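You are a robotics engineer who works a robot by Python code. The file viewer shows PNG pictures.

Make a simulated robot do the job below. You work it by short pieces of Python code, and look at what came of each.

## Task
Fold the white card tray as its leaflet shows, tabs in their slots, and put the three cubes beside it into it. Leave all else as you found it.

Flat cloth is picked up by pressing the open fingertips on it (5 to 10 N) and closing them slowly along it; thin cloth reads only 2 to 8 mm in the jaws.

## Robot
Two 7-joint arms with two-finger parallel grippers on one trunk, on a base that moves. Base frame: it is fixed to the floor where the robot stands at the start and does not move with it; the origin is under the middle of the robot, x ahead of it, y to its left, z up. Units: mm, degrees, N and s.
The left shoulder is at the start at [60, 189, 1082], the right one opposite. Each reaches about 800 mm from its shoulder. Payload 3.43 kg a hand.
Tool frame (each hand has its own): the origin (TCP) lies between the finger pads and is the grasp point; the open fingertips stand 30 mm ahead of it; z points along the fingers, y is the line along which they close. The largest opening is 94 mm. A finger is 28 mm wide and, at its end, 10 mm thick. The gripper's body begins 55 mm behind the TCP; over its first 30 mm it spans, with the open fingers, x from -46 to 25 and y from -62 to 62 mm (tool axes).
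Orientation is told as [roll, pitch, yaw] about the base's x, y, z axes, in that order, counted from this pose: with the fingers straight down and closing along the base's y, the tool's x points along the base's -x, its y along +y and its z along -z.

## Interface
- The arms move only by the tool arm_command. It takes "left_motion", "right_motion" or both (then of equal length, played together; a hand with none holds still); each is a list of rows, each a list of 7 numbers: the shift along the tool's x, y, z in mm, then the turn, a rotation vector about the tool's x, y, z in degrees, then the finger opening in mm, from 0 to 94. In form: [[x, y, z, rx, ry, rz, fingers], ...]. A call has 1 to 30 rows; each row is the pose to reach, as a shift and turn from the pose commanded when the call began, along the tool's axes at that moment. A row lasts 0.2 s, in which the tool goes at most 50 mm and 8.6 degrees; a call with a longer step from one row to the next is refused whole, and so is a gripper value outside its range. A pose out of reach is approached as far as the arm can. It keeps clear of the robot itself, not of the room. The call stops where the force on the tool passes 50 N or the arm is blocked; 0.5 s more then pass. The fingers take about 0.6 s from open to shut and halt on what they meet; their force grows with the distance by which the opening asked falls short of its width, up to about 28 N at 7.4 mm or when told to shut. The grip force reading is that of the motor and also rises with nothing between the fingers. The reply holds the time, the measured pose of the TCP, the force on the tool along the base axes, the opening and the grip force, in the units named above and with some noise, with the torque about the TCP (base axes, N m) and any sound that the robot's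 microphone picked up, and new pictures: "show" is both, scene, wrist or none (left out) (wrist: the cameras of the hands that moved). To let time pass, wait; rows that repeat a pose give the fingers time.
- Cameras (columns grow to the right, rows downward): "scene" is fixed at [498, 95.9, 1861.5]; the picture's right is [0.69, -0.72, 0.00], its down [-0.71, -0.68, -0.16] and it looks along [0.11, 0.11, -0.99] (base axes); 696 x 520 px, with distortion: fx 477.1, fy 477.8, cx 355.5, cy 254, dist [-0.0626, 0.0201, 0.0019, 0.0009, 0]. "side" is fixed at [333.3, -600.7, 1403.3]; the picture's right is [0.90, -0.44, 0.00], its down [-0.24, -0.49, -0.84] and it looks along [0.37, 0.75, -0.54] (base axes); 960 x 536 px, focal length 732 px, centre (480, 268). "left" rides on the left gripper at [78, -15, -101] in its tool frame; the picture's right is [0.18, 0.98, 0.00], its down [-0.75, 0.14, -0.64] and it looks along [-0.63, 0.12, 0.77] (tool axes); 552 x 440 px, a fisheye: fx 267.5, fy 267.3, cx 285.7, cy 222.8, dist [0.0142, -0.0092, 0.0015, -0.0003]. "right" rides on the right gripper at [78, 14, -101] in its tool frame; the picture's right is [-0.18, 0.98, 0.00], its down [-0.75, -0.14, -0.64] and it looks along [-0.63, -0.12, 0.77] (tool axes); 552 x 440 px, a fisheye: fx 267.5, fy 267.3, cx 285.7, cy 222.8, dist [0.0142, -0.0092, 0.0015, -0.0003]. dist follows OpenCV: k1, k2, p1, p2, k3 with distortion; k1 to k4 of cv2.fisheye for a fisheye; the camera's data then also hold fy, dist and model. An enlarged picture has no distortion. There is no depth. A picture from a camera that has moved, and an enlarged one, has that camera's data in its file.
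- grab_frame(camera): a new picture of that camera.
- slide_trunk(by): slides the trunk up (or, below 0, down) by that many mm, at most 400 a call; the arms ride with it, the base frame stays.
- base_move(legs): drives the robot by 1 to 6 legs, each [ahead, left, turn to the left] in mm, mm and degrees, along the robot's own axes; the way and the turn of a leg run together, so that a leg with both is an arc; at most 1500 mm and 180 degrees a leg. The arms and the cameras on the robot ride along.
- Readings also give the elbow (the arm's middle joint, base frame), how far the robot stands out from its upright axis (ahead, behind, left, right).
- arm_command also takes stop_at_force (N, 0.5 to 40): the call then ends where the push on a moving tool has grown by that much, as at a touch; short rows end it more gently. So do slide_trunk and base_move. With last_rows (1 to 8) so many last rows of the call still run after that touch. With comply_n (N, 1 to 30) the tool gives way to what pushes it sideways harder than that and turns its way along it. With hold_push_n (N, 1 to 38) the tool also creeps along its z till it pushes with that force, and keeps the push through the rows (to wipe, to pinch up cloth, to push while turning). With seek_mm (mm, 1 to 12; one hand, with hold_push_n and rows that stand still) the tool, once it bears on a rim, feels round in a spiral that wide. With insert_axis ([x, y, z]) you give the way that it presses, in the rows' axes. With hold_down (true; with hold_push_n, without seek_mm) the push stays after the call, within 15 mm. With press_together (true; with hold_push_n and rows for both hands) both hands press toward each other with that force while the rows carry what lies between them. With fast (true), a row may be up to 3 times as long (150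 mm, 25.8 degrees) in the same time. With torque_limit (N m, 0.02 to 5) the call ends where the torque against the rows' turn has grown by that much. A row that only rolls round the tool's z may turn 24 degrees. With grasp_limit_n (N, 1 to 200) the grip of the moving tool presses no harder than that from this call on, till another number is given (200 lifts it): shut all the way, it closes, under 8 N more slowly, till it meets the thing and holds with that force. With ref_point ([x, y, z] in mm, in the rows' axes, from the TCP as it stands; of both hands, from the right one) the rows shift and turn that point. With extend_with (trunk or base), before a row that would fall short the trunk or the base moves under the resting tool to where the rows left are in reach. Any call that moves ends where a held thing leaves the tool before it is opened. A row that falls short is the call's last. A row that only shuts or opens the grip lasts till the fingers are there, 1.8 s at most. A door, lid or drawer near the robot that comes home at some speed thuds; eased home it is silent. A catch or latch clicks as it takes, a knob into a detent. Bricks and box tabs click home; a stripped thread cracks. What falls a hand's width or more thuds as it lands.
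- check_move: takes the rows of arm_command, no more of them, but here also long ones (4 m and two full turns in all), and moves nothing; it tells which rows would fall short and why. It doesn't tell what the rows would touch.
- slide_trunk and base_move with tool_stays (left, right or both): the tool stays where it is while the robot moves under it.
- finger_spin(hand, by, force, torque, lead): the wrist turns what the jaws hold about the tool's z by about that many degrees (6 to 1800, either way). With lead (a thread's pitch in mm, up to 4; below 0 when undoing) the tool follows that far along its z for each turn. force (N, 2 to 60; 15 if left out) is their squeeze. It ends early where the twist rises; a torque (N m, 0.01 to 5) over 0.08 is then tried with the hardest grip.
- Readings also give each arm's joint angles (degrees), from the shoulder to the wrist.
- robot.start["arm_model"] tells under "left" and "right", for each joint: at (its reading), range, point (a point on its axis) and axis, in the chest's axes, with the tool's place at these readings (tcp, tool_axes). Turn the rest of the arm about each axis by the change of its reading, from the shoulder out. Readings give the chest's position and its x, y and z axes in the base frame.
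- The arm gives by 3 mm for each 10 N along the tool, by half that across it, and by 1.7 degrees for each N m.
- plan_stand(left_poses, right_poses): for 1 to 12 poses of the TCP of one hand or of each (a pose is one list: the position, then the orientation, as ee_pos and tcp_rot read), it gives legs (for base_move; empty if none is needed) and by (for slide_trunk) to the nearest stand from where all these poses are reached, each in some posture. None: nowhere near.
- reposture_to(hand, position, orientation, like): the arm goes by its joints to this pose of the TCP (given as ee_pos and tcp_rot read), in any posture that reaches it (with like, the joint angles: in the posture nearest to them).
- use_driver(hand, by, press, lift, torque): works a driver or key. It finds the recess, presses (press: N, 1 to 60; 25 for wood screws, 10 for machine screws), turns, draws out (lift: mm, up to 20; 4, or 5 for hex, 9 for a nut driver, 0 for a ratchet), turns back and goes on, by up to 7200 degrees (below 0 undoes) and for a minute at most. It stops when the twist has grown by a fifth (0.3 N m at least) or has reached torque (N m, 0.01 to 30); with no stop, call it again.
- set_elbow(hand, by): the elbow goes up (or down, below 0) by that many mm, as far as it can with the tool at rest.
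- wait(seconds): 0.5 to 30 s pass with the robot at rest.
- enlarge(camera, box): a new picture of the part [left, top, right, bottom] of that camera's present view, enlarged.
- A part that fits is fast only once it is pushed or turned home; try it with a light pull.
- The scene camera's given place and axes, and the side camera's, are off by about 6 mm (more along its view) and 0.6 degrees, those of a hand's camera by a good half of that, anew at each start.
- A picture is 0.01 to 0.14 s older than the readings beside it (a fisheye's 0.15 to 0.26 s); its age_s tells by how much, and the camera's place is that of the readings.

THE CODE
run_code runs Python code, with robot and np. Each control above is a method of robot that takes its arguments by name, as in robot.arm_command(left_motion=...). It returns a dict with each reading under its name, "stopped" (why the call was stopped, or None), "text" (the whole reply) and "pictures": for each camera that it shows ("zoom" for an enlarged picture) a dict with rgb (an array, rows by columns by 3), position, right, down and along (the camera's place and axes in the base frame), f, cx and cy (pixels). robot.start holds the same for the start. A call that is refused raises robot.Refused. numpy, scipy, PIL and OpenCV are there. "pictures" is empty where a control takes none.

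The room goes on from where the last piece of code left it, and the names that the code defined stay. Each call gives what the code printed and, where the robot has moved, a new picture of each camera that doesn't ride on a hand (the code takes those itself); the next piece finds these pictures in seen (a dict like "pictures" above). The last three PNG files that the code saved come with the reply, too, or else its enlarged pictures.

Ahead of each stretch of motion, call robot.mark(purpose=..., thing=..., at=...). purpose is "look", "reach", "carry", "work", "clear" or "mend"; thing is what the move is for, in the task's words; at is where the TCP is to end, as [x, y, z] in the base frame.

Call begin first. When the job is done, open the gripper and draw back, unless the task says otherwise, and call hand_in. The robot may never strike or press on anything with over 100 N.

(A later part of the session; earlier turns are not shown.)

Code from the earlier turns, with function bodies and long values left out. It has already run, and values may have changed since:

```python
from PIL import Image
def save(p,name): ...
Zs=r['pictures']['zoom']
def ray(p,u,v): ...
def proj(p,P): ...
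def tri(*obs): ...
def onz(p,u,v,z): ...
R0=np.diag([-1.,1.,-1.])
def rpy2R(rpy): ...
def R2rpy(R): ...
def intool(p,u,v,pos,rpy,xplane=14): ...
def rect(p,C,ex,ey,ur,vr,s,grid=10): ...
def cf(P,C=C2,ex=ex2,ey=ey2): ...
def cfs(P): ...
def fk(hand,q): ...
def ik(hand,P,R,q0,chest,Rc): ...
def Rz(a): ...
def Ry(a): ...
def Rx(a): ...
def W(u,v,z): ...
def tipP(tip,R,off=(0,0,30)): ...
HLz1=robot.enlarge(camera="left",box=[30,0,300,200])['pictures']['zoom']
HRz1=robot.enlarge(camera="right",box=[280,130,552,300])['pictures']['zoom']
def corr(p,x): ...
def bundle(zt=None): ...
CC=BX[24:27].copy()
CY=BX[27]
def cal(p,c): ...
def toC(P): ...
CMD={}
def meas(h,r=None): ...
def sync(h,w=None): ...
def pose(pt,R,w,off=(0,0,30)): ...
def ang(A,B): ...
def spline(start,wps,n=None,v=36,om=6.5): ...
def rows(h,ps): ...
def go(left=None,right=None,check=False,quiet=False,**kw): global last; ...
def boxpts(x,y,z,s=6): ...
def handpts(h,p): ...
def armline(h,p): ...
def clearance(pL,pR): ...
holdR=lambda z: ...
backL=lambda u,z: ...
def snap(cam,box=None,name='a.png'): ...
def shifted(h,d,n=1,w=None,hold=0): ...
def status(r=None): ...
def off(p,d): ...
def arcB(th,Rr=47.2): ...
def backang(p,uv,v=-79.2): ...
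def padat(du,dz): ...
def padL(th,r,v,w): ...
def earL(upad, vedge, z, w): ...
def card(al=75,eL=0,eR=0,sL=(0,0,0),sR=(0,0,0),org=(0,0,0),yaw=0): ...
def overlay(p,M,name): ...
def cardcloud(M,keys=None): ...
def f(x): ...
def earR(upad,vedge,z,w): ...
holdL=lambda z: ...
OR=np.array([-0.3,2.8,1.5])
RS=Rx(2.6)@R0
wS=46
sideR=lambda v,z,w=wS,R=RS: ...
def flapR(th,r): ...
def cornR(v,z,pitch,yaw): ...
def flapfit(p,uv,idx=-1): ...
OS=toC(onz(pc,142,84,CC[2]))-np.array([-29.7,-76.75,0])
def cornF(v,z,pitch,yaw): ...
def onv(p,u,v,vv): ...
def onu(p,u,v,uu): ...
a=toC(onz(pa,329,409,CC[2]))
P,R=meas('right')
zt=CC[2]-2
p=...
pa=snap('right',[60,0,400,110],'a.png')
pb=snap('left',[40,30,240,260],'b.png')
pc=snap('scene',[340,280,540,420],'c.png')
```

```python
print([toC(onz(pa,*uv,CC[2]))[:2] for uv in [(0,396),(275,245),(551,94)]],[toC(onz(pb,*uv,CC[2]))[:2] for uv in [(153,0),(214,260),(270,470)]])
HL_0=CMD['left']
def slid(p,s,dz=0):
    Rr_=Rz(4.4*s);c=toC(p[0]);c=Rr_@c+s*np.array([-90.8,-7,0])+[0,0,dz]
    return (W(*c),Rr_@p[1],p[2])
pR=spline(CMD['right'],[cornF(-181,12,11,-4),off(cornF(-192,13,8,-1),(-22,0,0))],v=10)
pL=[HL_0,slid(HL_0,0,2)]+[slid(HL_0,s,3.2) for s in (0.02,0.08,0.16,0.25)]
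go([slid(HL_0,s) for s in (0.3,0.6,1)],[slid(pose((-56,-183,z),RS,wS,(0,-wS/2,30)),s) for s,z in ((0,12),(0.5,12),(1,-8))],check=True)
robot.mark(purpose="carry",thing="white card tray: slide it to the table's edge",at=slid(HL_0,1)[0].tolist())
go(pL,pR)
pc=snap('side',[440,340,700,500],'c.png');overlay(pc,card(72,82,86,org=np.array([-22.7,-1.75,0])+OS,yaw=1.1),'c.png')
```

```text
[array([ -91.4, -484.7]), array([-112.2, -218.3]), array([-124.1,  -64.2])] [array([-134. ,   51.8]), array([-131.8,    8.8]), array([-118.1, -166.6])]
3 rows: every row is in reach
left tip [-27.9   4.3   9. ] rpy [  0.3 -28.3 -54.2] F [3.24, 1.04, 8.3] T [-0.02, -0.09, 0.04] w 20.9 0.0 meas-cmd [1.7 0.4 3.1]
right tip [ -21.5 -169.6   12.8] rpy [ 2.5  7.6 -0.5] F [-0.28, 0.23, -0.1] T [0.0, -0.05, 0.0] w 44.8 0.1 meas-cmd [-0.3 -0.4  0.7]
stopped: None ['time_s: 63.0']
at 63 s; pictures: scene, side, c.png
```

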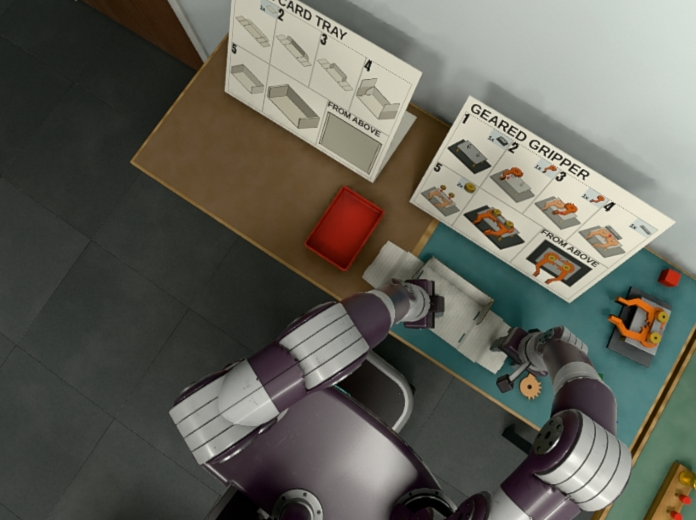

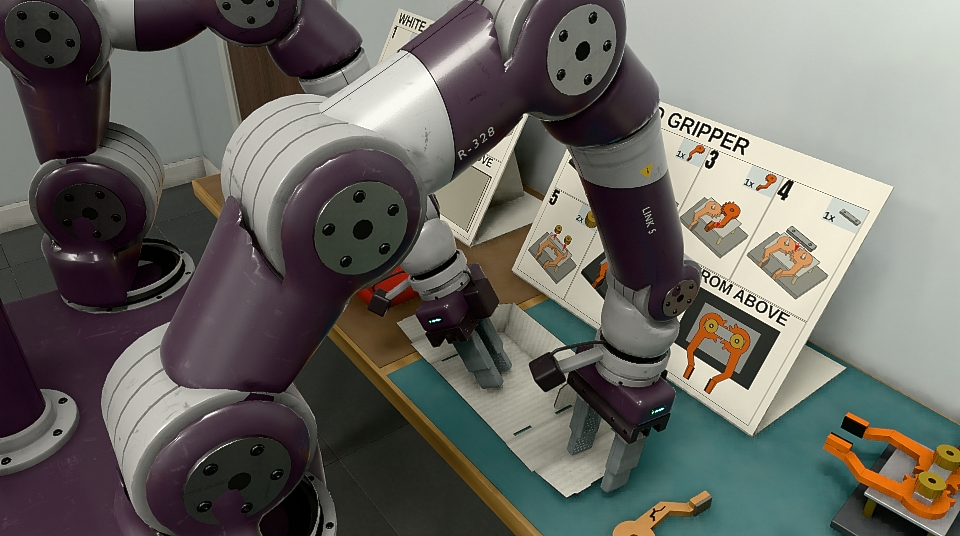

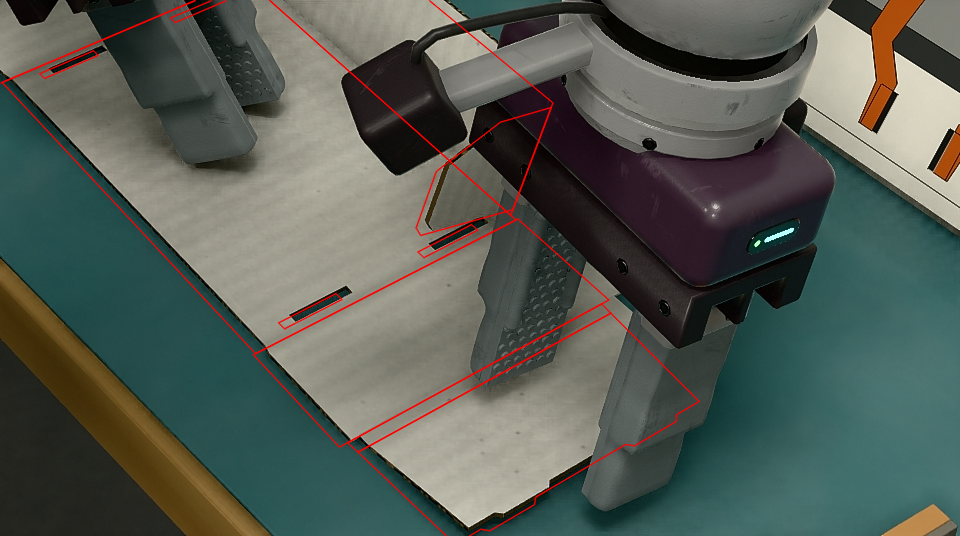

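```python
def slid2(p,s,dz=0,rot=None):
    Rr_=Rz(4.4*s if rot is None else rot);c=toC(p[0]);c=Rr_@c+s*np.array([-90.8,-7,0])+[0,0,dz]
    return (W(*c),Rr_@p[1],p[2])
ss=(0.31,0.41,0.53,0.65,0.77,0.88,0.97,1.02,1.03)
pL=[slid2(HL_0,s,3.2,1.1+(s-0.25)*2.4) for s in ss]
pL+=[slid2(HL_0,1.015,1.5,3.0),slid2(HL_0,1.01,0,3.0),slid2(HL_0,1.01,0,3.0)]
pR=spline(CMD['right'],[slid(pose((-57,-187,9),R0,wS,(0,-wS/2,30)),1)],n=10)
robot.mark(purpose="carry",thing="white card tray: slide it to the table's edge",at=pL[-1][0].tolist())
go(pL,pR)
pa=snap('right',None,'a.png');pb=snap('right',[195,120,395,280],'b.png');pc=snap('left',None,'c.png')
```

```text
left tip [-97.9  -1.4   8.6] rpy [  0.1 -28.3 -52.1] F [-1.0, 0.92, 20.3] T [-0.01, 0.01, 0.02] w 20.9 0.0 meas-cmd [0.9 0.2 5.9]
right tip [-135.6 -176.5    9.2] rpy [-0.1 -0.1  4.5] F [-0.05, 0.41, -0.3] T [-0.02, -0.02, 0.05] w 44.8 0.1 meas-cmd [-0.6 -1.6  0.2]
stopped: None ['time_s: 65.6']
at 66 s; pictures: scene, side, a.png, b.png, c.png
```

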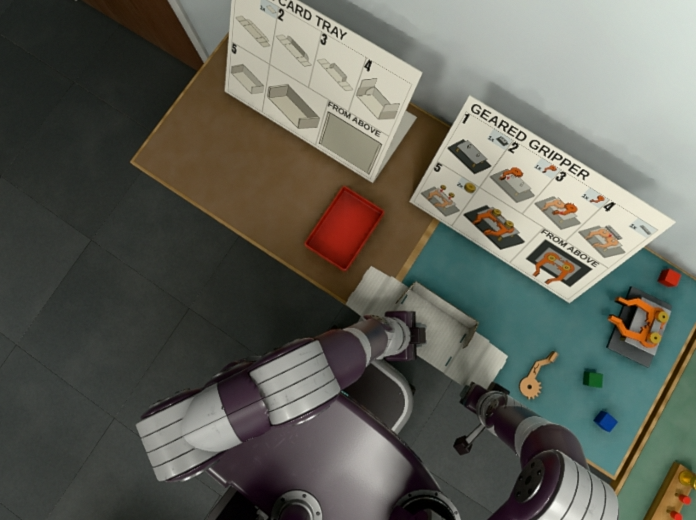

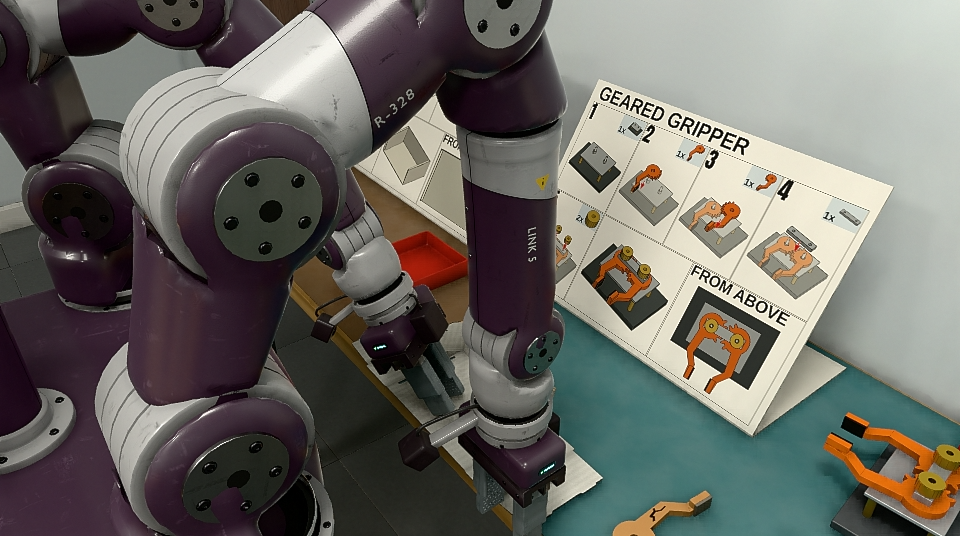

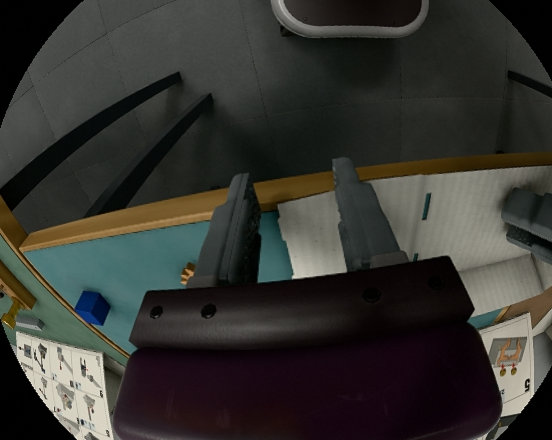

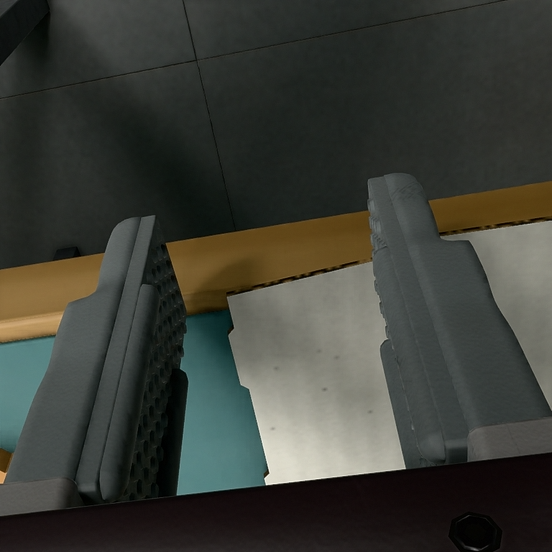

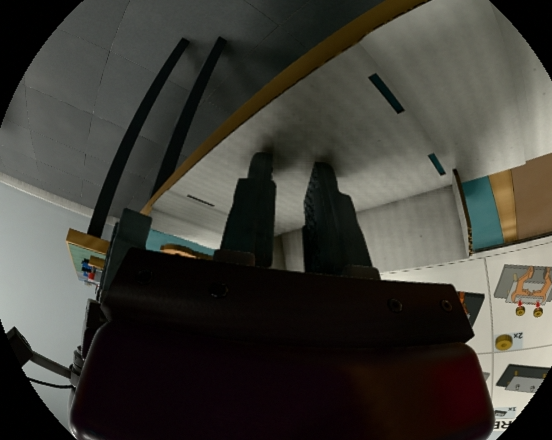

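```python
pz=snap('right',[370,140,500,270],'a.png')
zc_=CC[2]+2.0
A_=onz(pb,227,296,zc_);B_=onz(pa,427,206.3,zc_);print(toC(A_),toC(B_),np.linalg.norm(A_-B_),np.hypot(21,101.85))
print('wall front',toC(onz(pb,442,237,zc_)),toC(onz(pb,551,221,zc_)),'flap edge',toC(onz(pb,250,389,zc_)),toC(onz(pb,269,472,zc_)))
print('mat',toC(onz(pb,0,343,zc_-2)),toC(onz(pb,226,309,zc_-2)))
ps=snap('scene',[335,255,525,405],'b.png')
print('left cam slots',toC(onz(pc,386,93,zc_)),toC(onz(pc,437,164,zc_)))
pd=snap('side',[440,420,640,536],'c.png')
```

```text
[-117.4 -188.1    2. ] [-106.6  -85.8    2. ] 102.79615889515317 103.99241558883031
wall front [-129.2 -135.6    2. ] [-130.9 -111.     2. ] flap edge [ -84.5 -185.7    2. ] [ -47.5 -183.5    2. ]
mat [-106.7 -251.7    0. ] [-111.9 -189.1    0. ]
left cam slots [-118.5   66.1    2. ] [-59.1  70.2   2. ]
at 66 s; pictures: a.png, b.png, c.png
```

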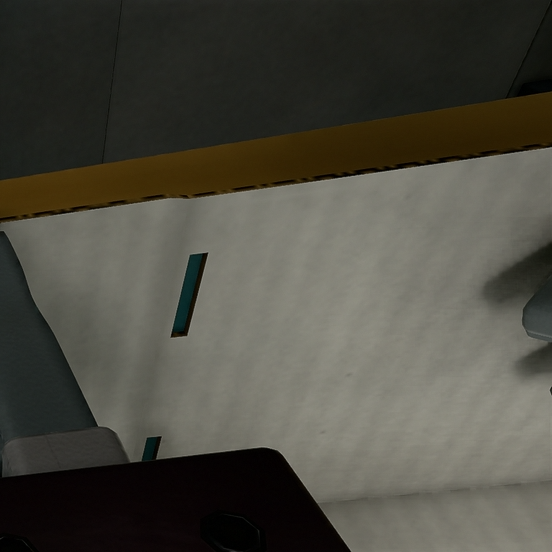

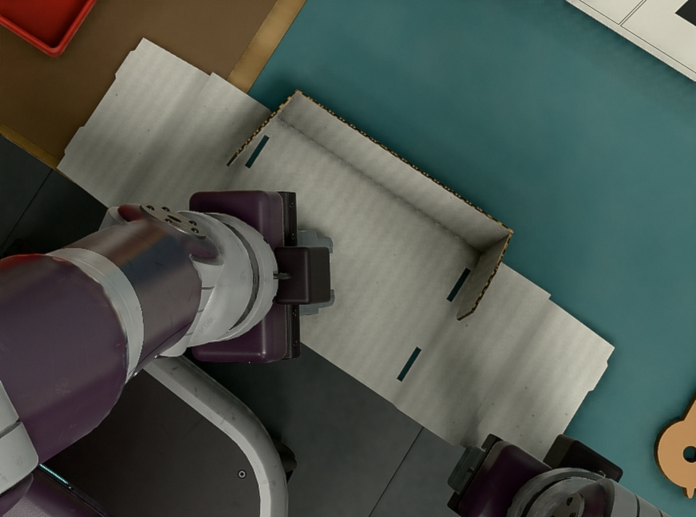

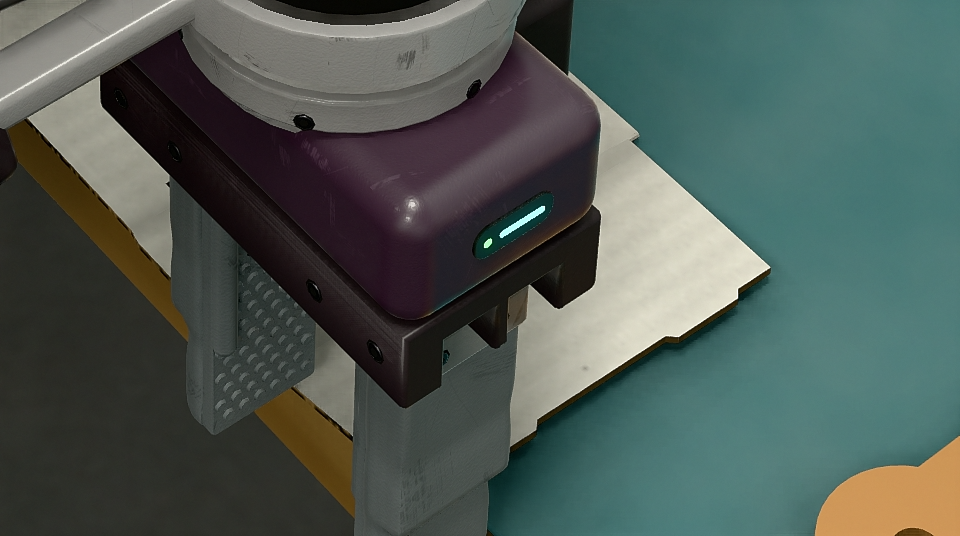

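```python
print([toC(onz(ps,*uv,CC[2]))[:2] for uv in [(58,168),(143,38),(615,347),(409,364),(257,152),(0,136)]])
H1=CMD['left'];nn=np.array([np.cos(np.radians(4.2)),np.sin(np.radians(4.2)),0])
pL=[off(H1,-d*nn+[0,0,z]) for d,z in [(1,2.6),(6,2.8),(12,2.8),(16.5,2.8),(16.5,2.8),(15,1.2),(14.5,0),(14.5,0),(14.5,0)]]
RS=Rx(15)@R0
tgt=slid(pose((-57.5,-186,8),RS,wS,(0,-wS/2,30)),1)
pR=spline(CMD['right'],[tgt],n=6)
robot.mark(purpose="carry",thing="white card tray: slide it to the table's edge",at=pL[-1][0].tolist())
go(pL,pR)
pa=snap('right',None,'a.png');pb=snap('right',[195,120,395,280],'b.png');pc=snap('left',None,'c.png');ps=snap('scene',[325,255,515,405],'d.png')
Image.fromarray(np.hstack([np.asarray(pa['rgb']),np.asarray(pc['rgb'])]).astype('uint8')).save('a.png');save(pb,'b.png');save(ps,'d.png')
```

```text
[array([-141.4,  166.8]), array([-40.5, 174.1]), array([ -16.6, -183.6]), array([-104.6,  -85.7]), array([-55.1,  70.7]), array([-147.8,  209.2])]
left tip [-112.4   -3.3    6.7] rpy [  0.3 -28.5 -52. ] Fmean [1.24, 2.04, 20.12] T [0.01, -0.02, 0.04] w 20.9 0.0 meas-cmd [ 0.7 -0.6  4. ]
right tip [-135.6 -175.2   13.1] rpy [14.7  0.   4.6] Fmean [0.1, 0.06, 0.18] T [0.04, -0.0, 0.02] w 44.8 0.1 meas-cmd [-0.  -0.3 -0.8]
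stopped: None ['time_s: 67.4']
at 67 s; pictures: scene, side, a.png, b.png, d.png
```

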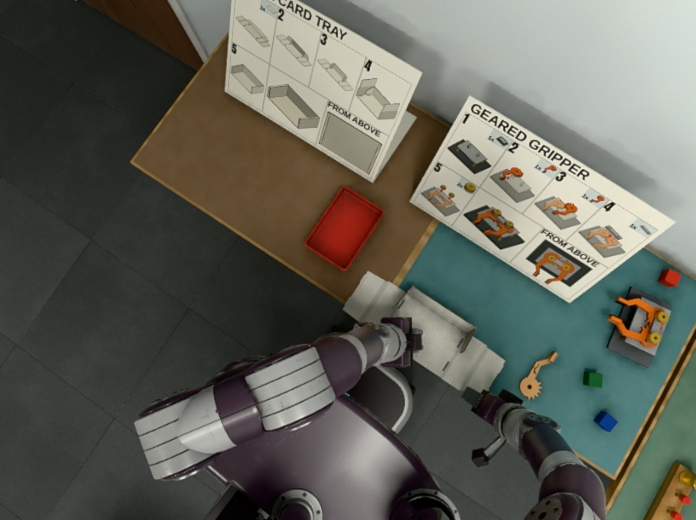

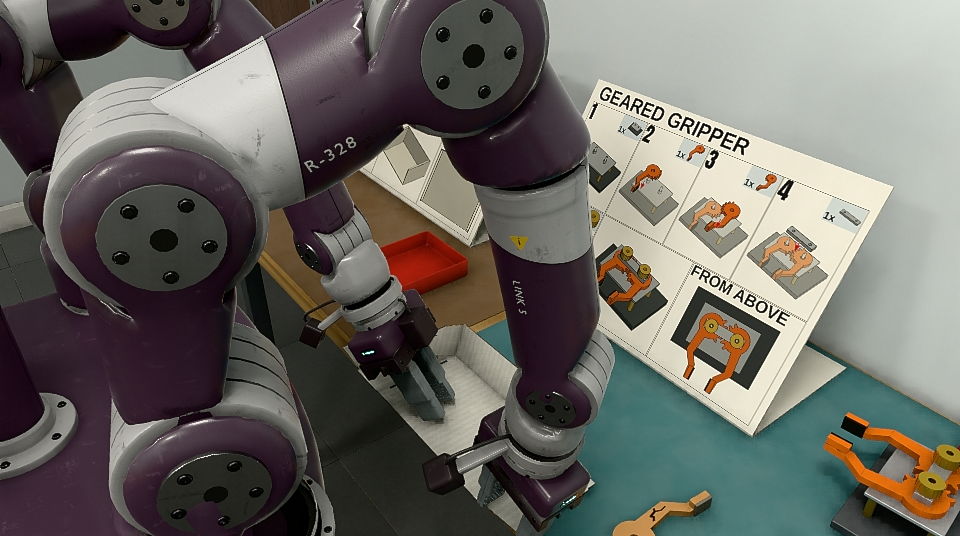

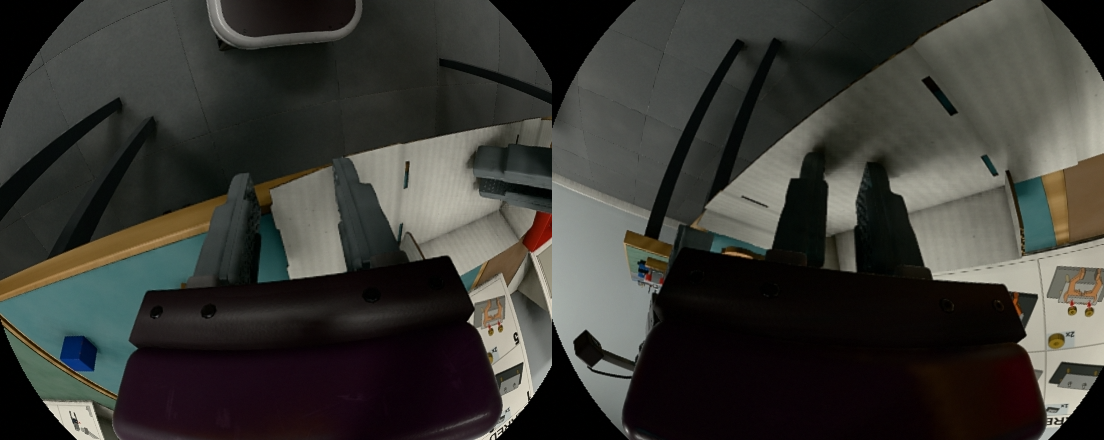

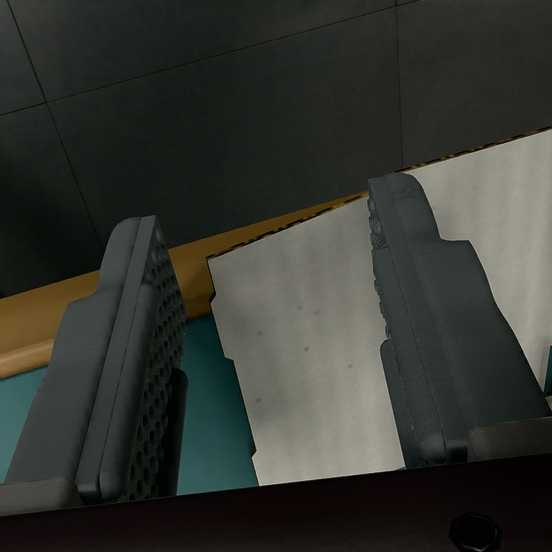

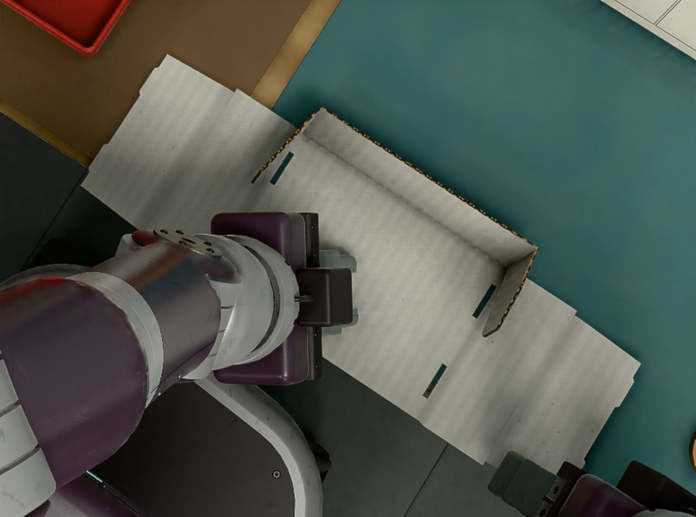

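```python
def fit2d(obs,z):
    A=np.array([m for p,uv,m in obs],float);B=np.array([onz(p,*uv,z)[:2] for p,uv,m in obs])
    a=A-A.mean(0);b=B-B.mean(0);t=np.arctan2((a[:,0]*b[:,1]-a[:,1]*b[:,0]).sum(),(a*b).sum());R=Rz(np.degrees(t))[:2,:2]
    o=B.mean(0)-R@A.mean(0);return o,np.degrees(t),np.abs(A@R.T+o-B).max(),np.sqrt((b*b).sum()/(a*a).sum())
CC_old,CY_old=CC.copy(),CY
fs=fit2d([(ps,(81,185),(-50.7,178.6)),(ps,(167,54),(50.7,178.6)),(ps,(641,364),(50.7,-178.6)),(ps,(435,381),(-29.7,-76.75)),(ps,(282,168),(29.7,76.75))],CC[2]);print(fs)
CC=np.array([*fs[0],CC[2]]);CY=fs[1]
fr=fit2d([(pb,(207,260),(-50.7,-178.6)),(pb,(217,292),(-40.6,-178.6)),(pb,(234,360),(-18.7,-178.6)),(pb,(256,450),(18.7,-178.6)),(pa,(406.5,175),(-29.7,-76.75))],CC[2]+2);print(fr,toC([*fr[0],0]))
fl=fit2d([(pc,(388,95),(-29.7,76.75)),(pc,(438.5,165),(29.7,76.75)),(pc,(203,202),(-29.7,-76.75))],CC[2]+1);print(fl,toC([*fl[0],0]))
print('mat',toC(onz(pb,0,380,CC[2])),toC(onz(pb,212,316,CC[2])),'table edge scene',toC(onz(ps,0,113,CC[2]-2)),toC(onz(ps,88,167,CC[2]-2)),'mat scene',toC(onz(ps,93,158,CC[2]-2)))
P,R=meas('right');print(toC(P+R@[14,-22.4,30]),toC(P+R@[-14,-22.4,30]),proj(pb,[P+R@[14,-22.4,30],P+R@[-14,-22.4,30]]));status()
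```

```text
(array([586.1, -26.1]), np.float64(10.349299376727444), np.float64(1.0956409082435812), np.float64(1.003356297925224))
(array([580.7, -26. ]), np.float64(11.874585892975396), np.float64(2.4670209615484993), np.float64(0.979795462860006)) [  -5.3    1.1 -801.2]
(array([585.6, -27.8]), np.float64(10.878255283343378), np.float64(1.7092066228627374), np.float64(1.0172776904111118)) [  -0.8   -1.5 -801.2]
mat [ -33.  -235.6    0. ] [ -33.3 -179.8    0. ] table edge scene [-41.1 248.7  -2. ] [-38.7 181.6  -2. ] mat scene [-32.1 182.1  -2. ]
[ -68.7 -184.6    7.4] [ -40.7 -184.2    7.4] [[163.8 213. ]
 [194.5 314.2]]
left tip [-20.3   7.2   6.7] rpy [  0.3 -28.5 -55.8] Fmean [1.37, 1.96, 20.12] T [0.01, -0.02, 0.04] w 20.9 0.0 meas-cmd [ 0.7 -0.6  4. ]
right tip [ -55.  -162.7   13.1] rpy [14.7  0.   0.8] Fmean [0.1, 0.05, 0.18] T [0.04, -0.01, 0.02] w 44.8 0.1 meas-cmd [-0.  -0.3 -0.8]
stopped: None ['time_s: 67.4']
at 67 s; pictures: none, as the robot has not moved
```

```python
RS=Rz(0.6)@Rx(15)@R0
padR=lambda u,v,z,w=wS,R=RS: pose((u,v,z),R,w,(0,-w/2,30))
P,R,_=CMD['right'];print(toC(P+R@[0,-wS/2,30]))
p=[padR(-57.5,-184.5,6),padR(-58.8,-183,2),padR(-58.8,-181,-3),padR(-58.8,-178.5,-6),padR(-58.8,-175.5,-6.5),padR(-58.8,-173,-6.5)];p+=[p[-1]]*2
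robot.mark(purpose="reach",thing="white card tray: edge of the right side",at=p[-1][0].tolist())
go(right=p,stop_at_force=9)
pb=snap('right',[195,120,395,280],'b.png');pc=snap('left',[100,190,200,280],'c.png')
```

```text
[ -54.8 -184.5    8. ]
left tip [-20.4   7.1   6.7] rpy [  0.3 -28.5 -55.9] Fmean [1.98, 2.63, 20.18] T [0.01, 0.01, 0.04] w 20.9 0.1 meas-cmd [ 0.5 -0.7  4. ]
right tip [ -60.2 -151.5    0.4] rpy [14.6  0.   0.7] Fmean [-0.46, -3.01, -0.01] T [-0.11, 0.03, -0.07] w 45.2 1.4 meas-cmd [-1.1 -0.5  1. ]
stopped: None ['time_s: 69.2']
at 69 s; pictures: scene, side, b.png, c.png
```

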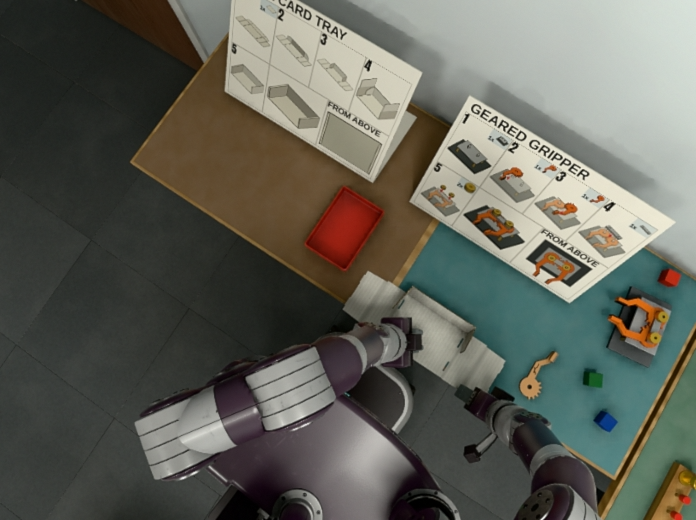

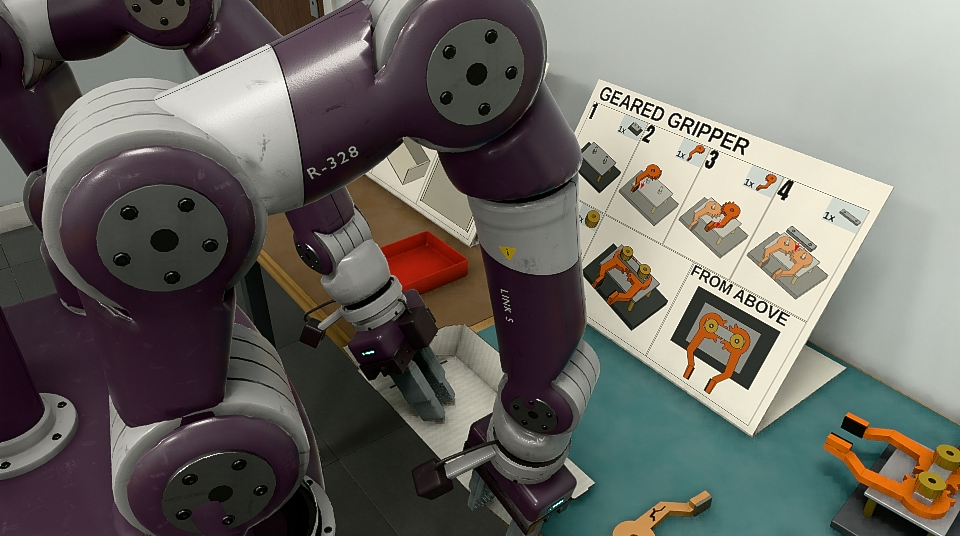

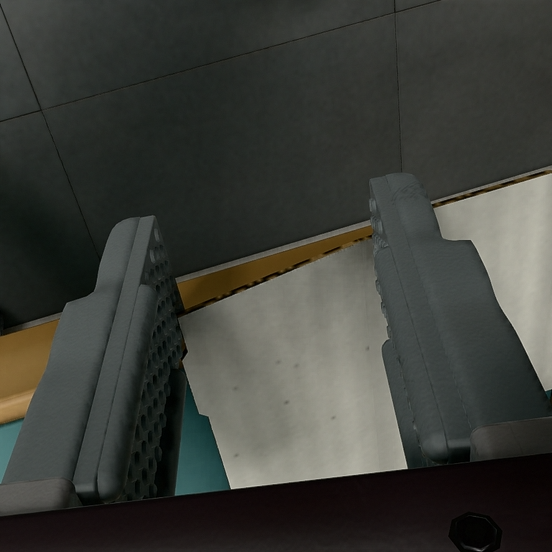

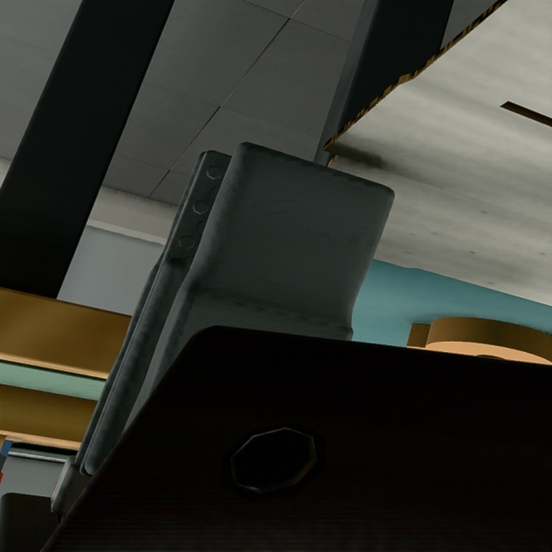

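```python
BVr=-126.1
def liftR(ph,s,u,i=2.0,w=wS):
    t=np.radians(ph)
    E=np.array([BVr,1.5])+4.9*np.array([-np.cos(t/2),np.sin(t/2)])+44.8*np.array([-np.cos(t),np.sin(t)])+np.array([-np.sin(t),-np.cos(t)])
    c=E+s*np.array([0.259,-0.966])+[i,0]
    return padR(u,c[0],c[1],w)
LIFT=[(2,7.3,-58.8,1.8),(8,7.3,-58.5,2.0),(15,7.5,-57.5,2.0),(23,8,-56.5,1.8),(31,9,-56,1.5),(39,10.5,-55.5,1.2),(47,12.5,-55.5,1),(54,15,-55.5,0.8),(60,17,-55.5,0.5),(64,19,-55.5,0.3)]
p=[liftR(*x) for x in LIFT];p+=[p[-1]]*2
robot.mark(purpose="work",thing="white card tray: fold the right side up",at=p[-1][0].tolist())
go(right=p)
pa=snap('right',None,'a.png');pb=snap('right',[195,120,395,280],'b.png');pc=snap('left',[100,150,260,300],'c.png')
```

```text
left tip [-20.4   7.2   6.7] rpy [  0.3 -28.6 -55.8] Fmean [2.57, 2.43, 19.41] T [-0.0, -0.07, 0.11] w 20.9 0.1 meas-cmd [ 0.6 -0.6  4. ]
right tip [ -58.  -124.9   32.4] rpy [14.9 -0.2  0.5] Fmean [-3.26, -2.19, 2.0] T [-0.05, 0.02, -0.08] w 45.1 0.8 meas-cmd [-2.4 -1.5  0.9]
stopped: None ['time_s: 71.7']
at 72 s; pictures: scene, side, a.png, b.png, c.png
```

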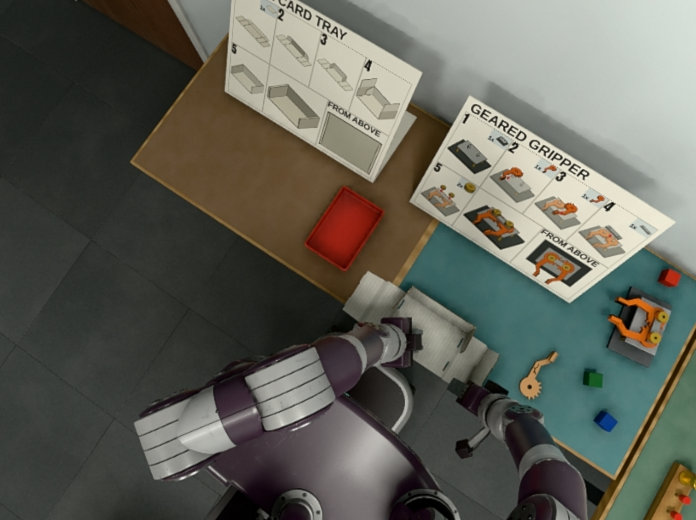

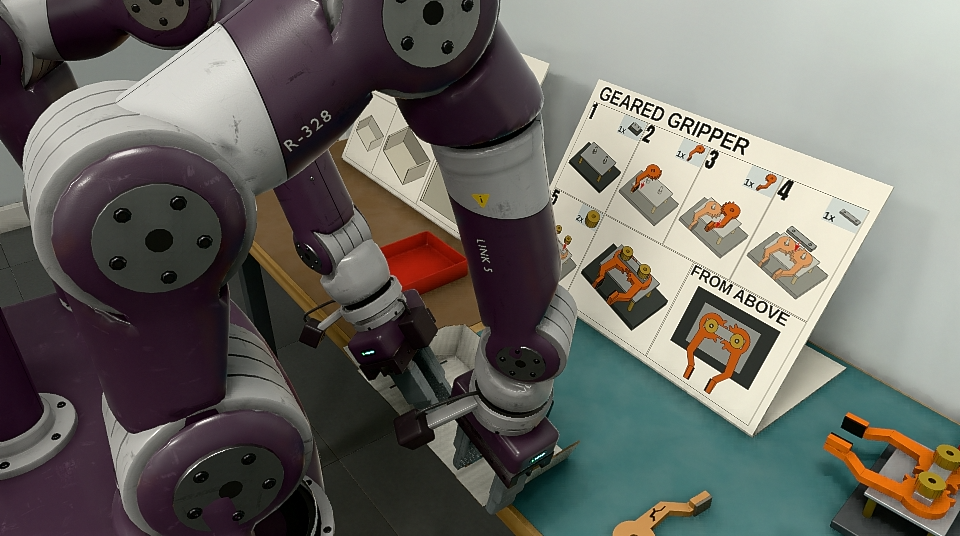

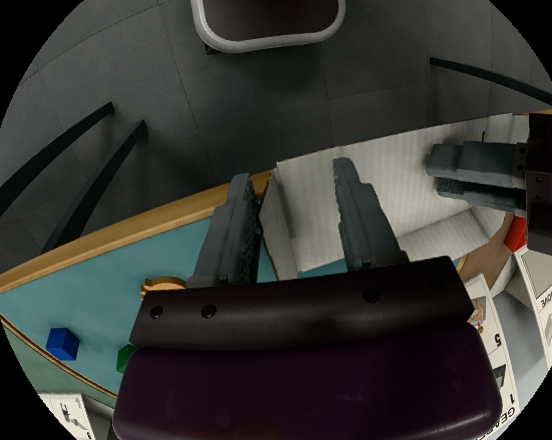

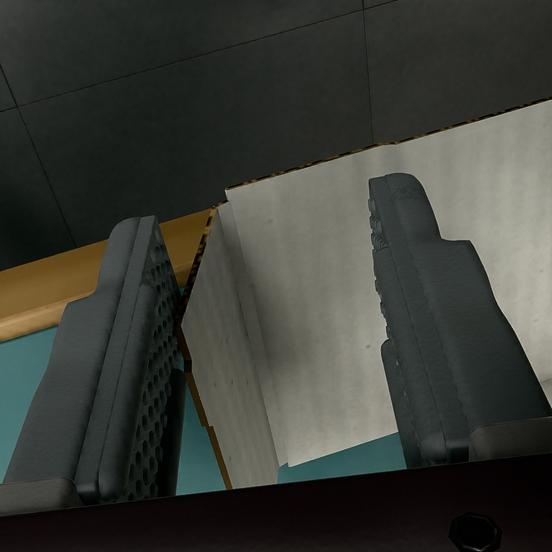

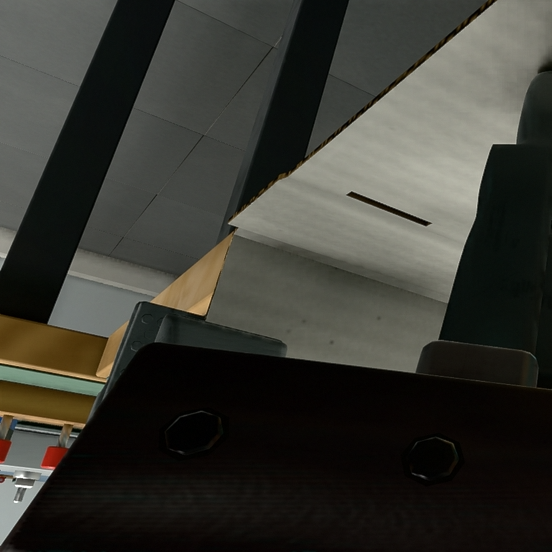

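```python
RL=lambda lean: Rz(0.4)@Rx(lean)@R0
p=[padR(-57,-141,26.5,42,RL(15)),padR(-56.5,-136.5,27.5,35,RL(15)),padR(-52,-133.5,28.3,28,RL(15)),padR(-44,-133,28.5,21,RL(14)),padR(-37,-133.2,28.5,15,RL(12)),padR(-34,-133.6,28.3,9,RL(10))]
pin=pose((-34,-133.2,28.4),RL(8),0)
p+=[pin]*4
robot.mark(purpose="work",thing="white card tray: take the right flap",at=p[-1][0].tolist())
go(right=p,grasp_limit_n=12)
pa=snap('right',None,'a.png');pb=snap('right',[195,120,395,280],'b.png');pc=snap('side',[470,380,690,520],'c.png')
```

```text
left tip [-20.1   7.5   6.7] rpy [  0.3 -28.4 -55.7] Fmean [2.11, 2.75, 19.79] T [0.05, 0.01, 0.07] w 21.0 0.1 meas-cmd [ 0.9 -0.4  4. ]
right tip [ -34.3 -134.8   29. ] rpy [ 7.8 -0.3  0.8] Fmean [0.07, -1.54, 0.8] T [-0.07, -0.08, 0.43] w 2.3 27.7 meas-cmd [-0.4 -1.5  0.6]
stopped: None ['time_s: 74.2']
at 74 s; pictures: scene, side, a.png, b.png, c.png
```

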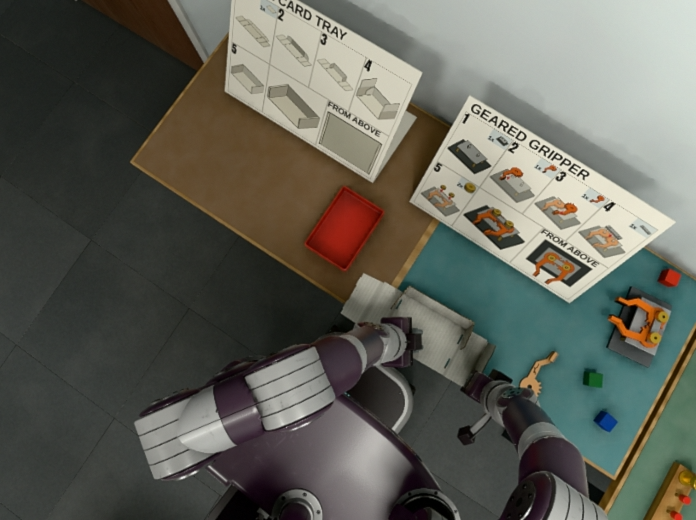

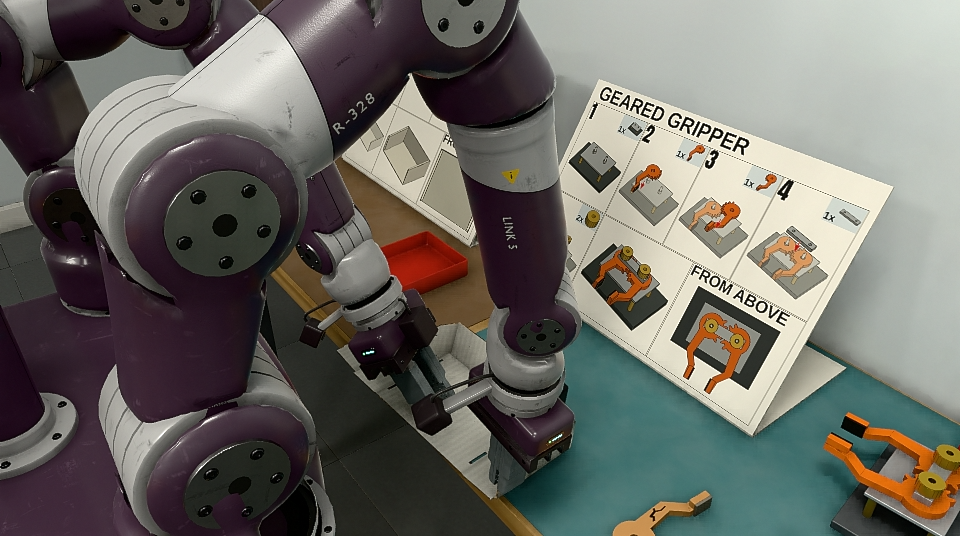

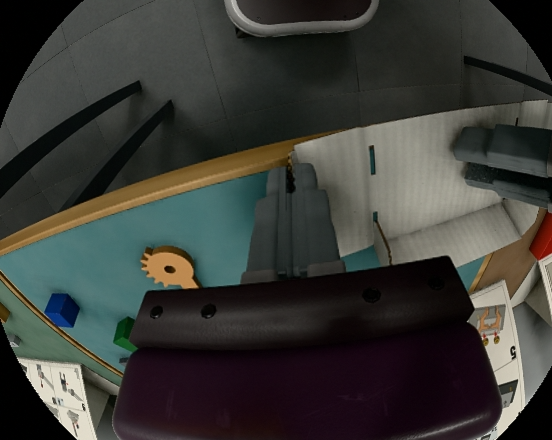

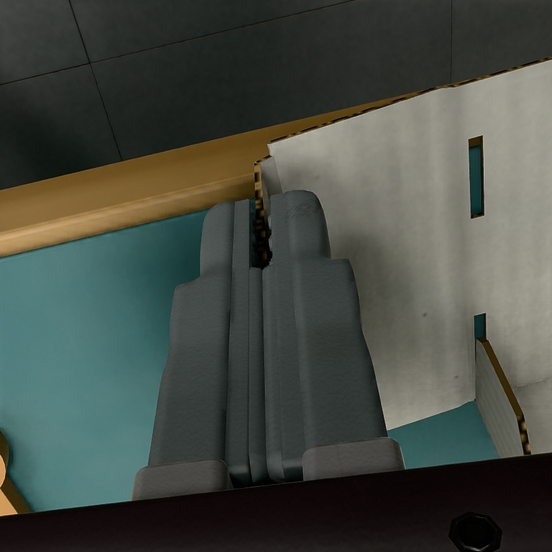

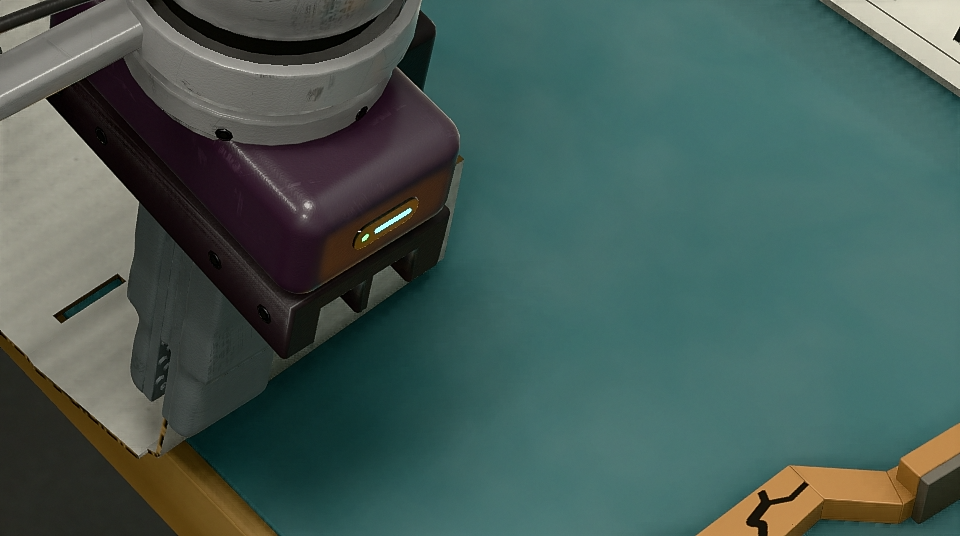

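```python
ps=snap('scene',[325,255,515,405],'a.png');pz=snap('right',[330,100,552,280],'b.png');pl_=snap('left',None,'c.png')
print(toC(onz(pb,476.5,177,CC[2]+1.5)),toC(onz(pb,268,145,CC[2]+1.5)),toC(onz(pb,551,60,CC[2]+1.5)),toC(onz(pb,480,314,CC[2]+1.5)),toC(onz(pb,476,137,CC[2]+1.5)))
```

```text
[-24.3 -76.1   1.5] [ -45.4 -129.2    1.5] [-51.  -59.3   1.5] [ 23.  -72.6   1.5] [-35.6 -76.8   1.5]
at 74 s; pictures: a.png, b.png, c.png
```

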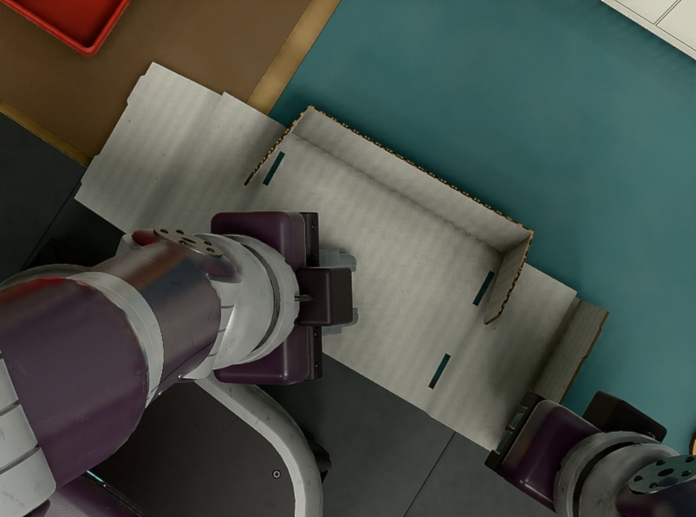

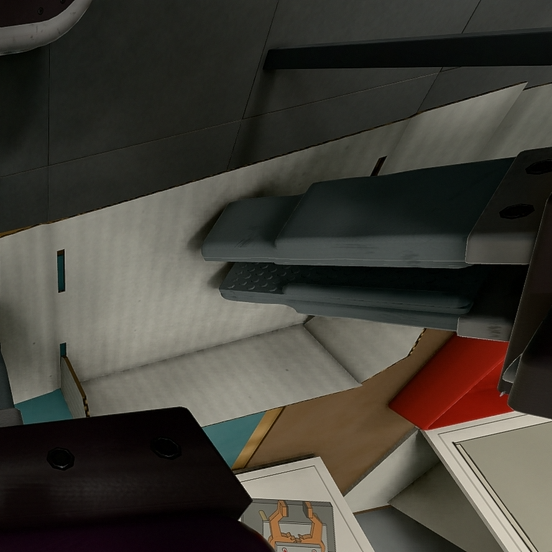

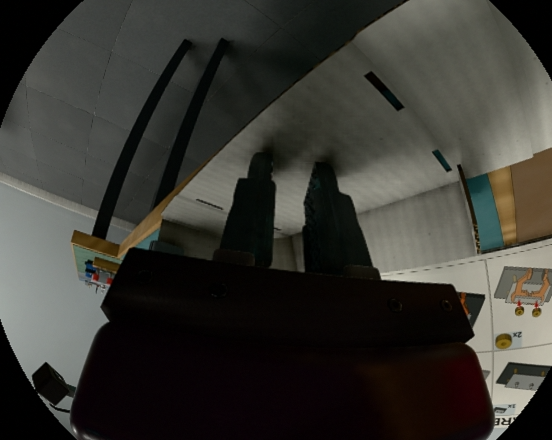

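```python
fs=fit2d([(ps,(75,198),(-50.7,178.6)),(ps,(153,62),(50.7,178.6)),(ps,(440,371),(-29.7,-76.75)),(ps,(483.5,288),(29.7,-76.75)),(ps,(274,168),(29.7,76.75)),(ps,(577,291),(57,-128.9))],CC[2]);print(fs)
CC=np.array([*fs[0],CC[2]]);CY=fs[1]
P,R,_=CMD['right'];t0=toC(P+R@[0,0,30]);print(t0,R2rpy(Rz(-CY)@R),toC(onz(pb,476.5,177,CC[2]+1.5)),toC(onz(pb,268,145,CC[2]+1.5)))
def chain(th,ph,d):
    t,f=np.radians([th,ph]);m=(t+f)/2
    return 46.9*np.array([np.cos(t),np.sin(t)])+4.9*np.array([np.cos(m),np.sin(m)])+d*np.array([np.cos(f),np.sin(f)])
def raiseR(th,yaw=0.3):
    ph=np.interp(th,[0,90],[82,92]);c=chain(th,ph,24.4)-chain(0,82,24.4);k=min(1,th/30)
    return pose((t0[0],t0[1]-c[0]-1.0*k,t0[2]+c[1]+0.3*k),Rz(yaw)@Rx(90-ph)@R0,0)
p=[raiseR(1,-1),raiseR(6)]+[raiseR(t) for t in (14,23,32,41,50,59,67,75,82,87,90,90,90)]
print(clearance(CMD['left'],p[-1]))
robot.mark(purpose="work",thing="white card tray: fold the right side wall up",at=p[-1][0].tolist())
go(right=p,stop_at_force=12)
pa=snap('right',None,'a.png');pb=snap('right',[195,60,415,260],'b.png');pc=snap('side',[440,360,690,520],'c.png')
```

```text
(array([587.7, -23.2]), np.float64(14.021412126107842), np.float64(0.4330580934764612), np.float64(0.9993949290791239))
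[ -44.7 -133.2   28.4] [ 8.   0.  -3.3] [-31.4 -76.9   1.5] [ -55.8 -128.5    1.5]
('hands 43 arms(axis) 193 Lhand-Rarm 162 Rhand-Larm 127', array([ -28.,  -15.,   82.,   98.,  135.,   15., -157.]), array([-23.,   2.,  34., 119.,  -4.,  25.,  19.]), np.float64(0.0))
left tip [-21.3   6.9   9.4] rpy [  0.2 -28.6 -59.3] Fmean [2.56, 1.45, 22.45] T [-0.08, -0.02, 0.1] w 21.0 0.0 meas-cmd [1.4 0.3 6.7]
right tip [-46.6 -80.9  76.2] rpy [-2.1 -0.1  0.3] Fmean [-1.62, -0.62, -9.01] T [-0.05, 0.1, -0.03] w 1.9 10.7 meas-cmd [-1.9 -1.5 -1.3]
stopped: None ['time_s: 78.4']
at 78 s; pictures: scene, side, a.png, b.png, c.png
```

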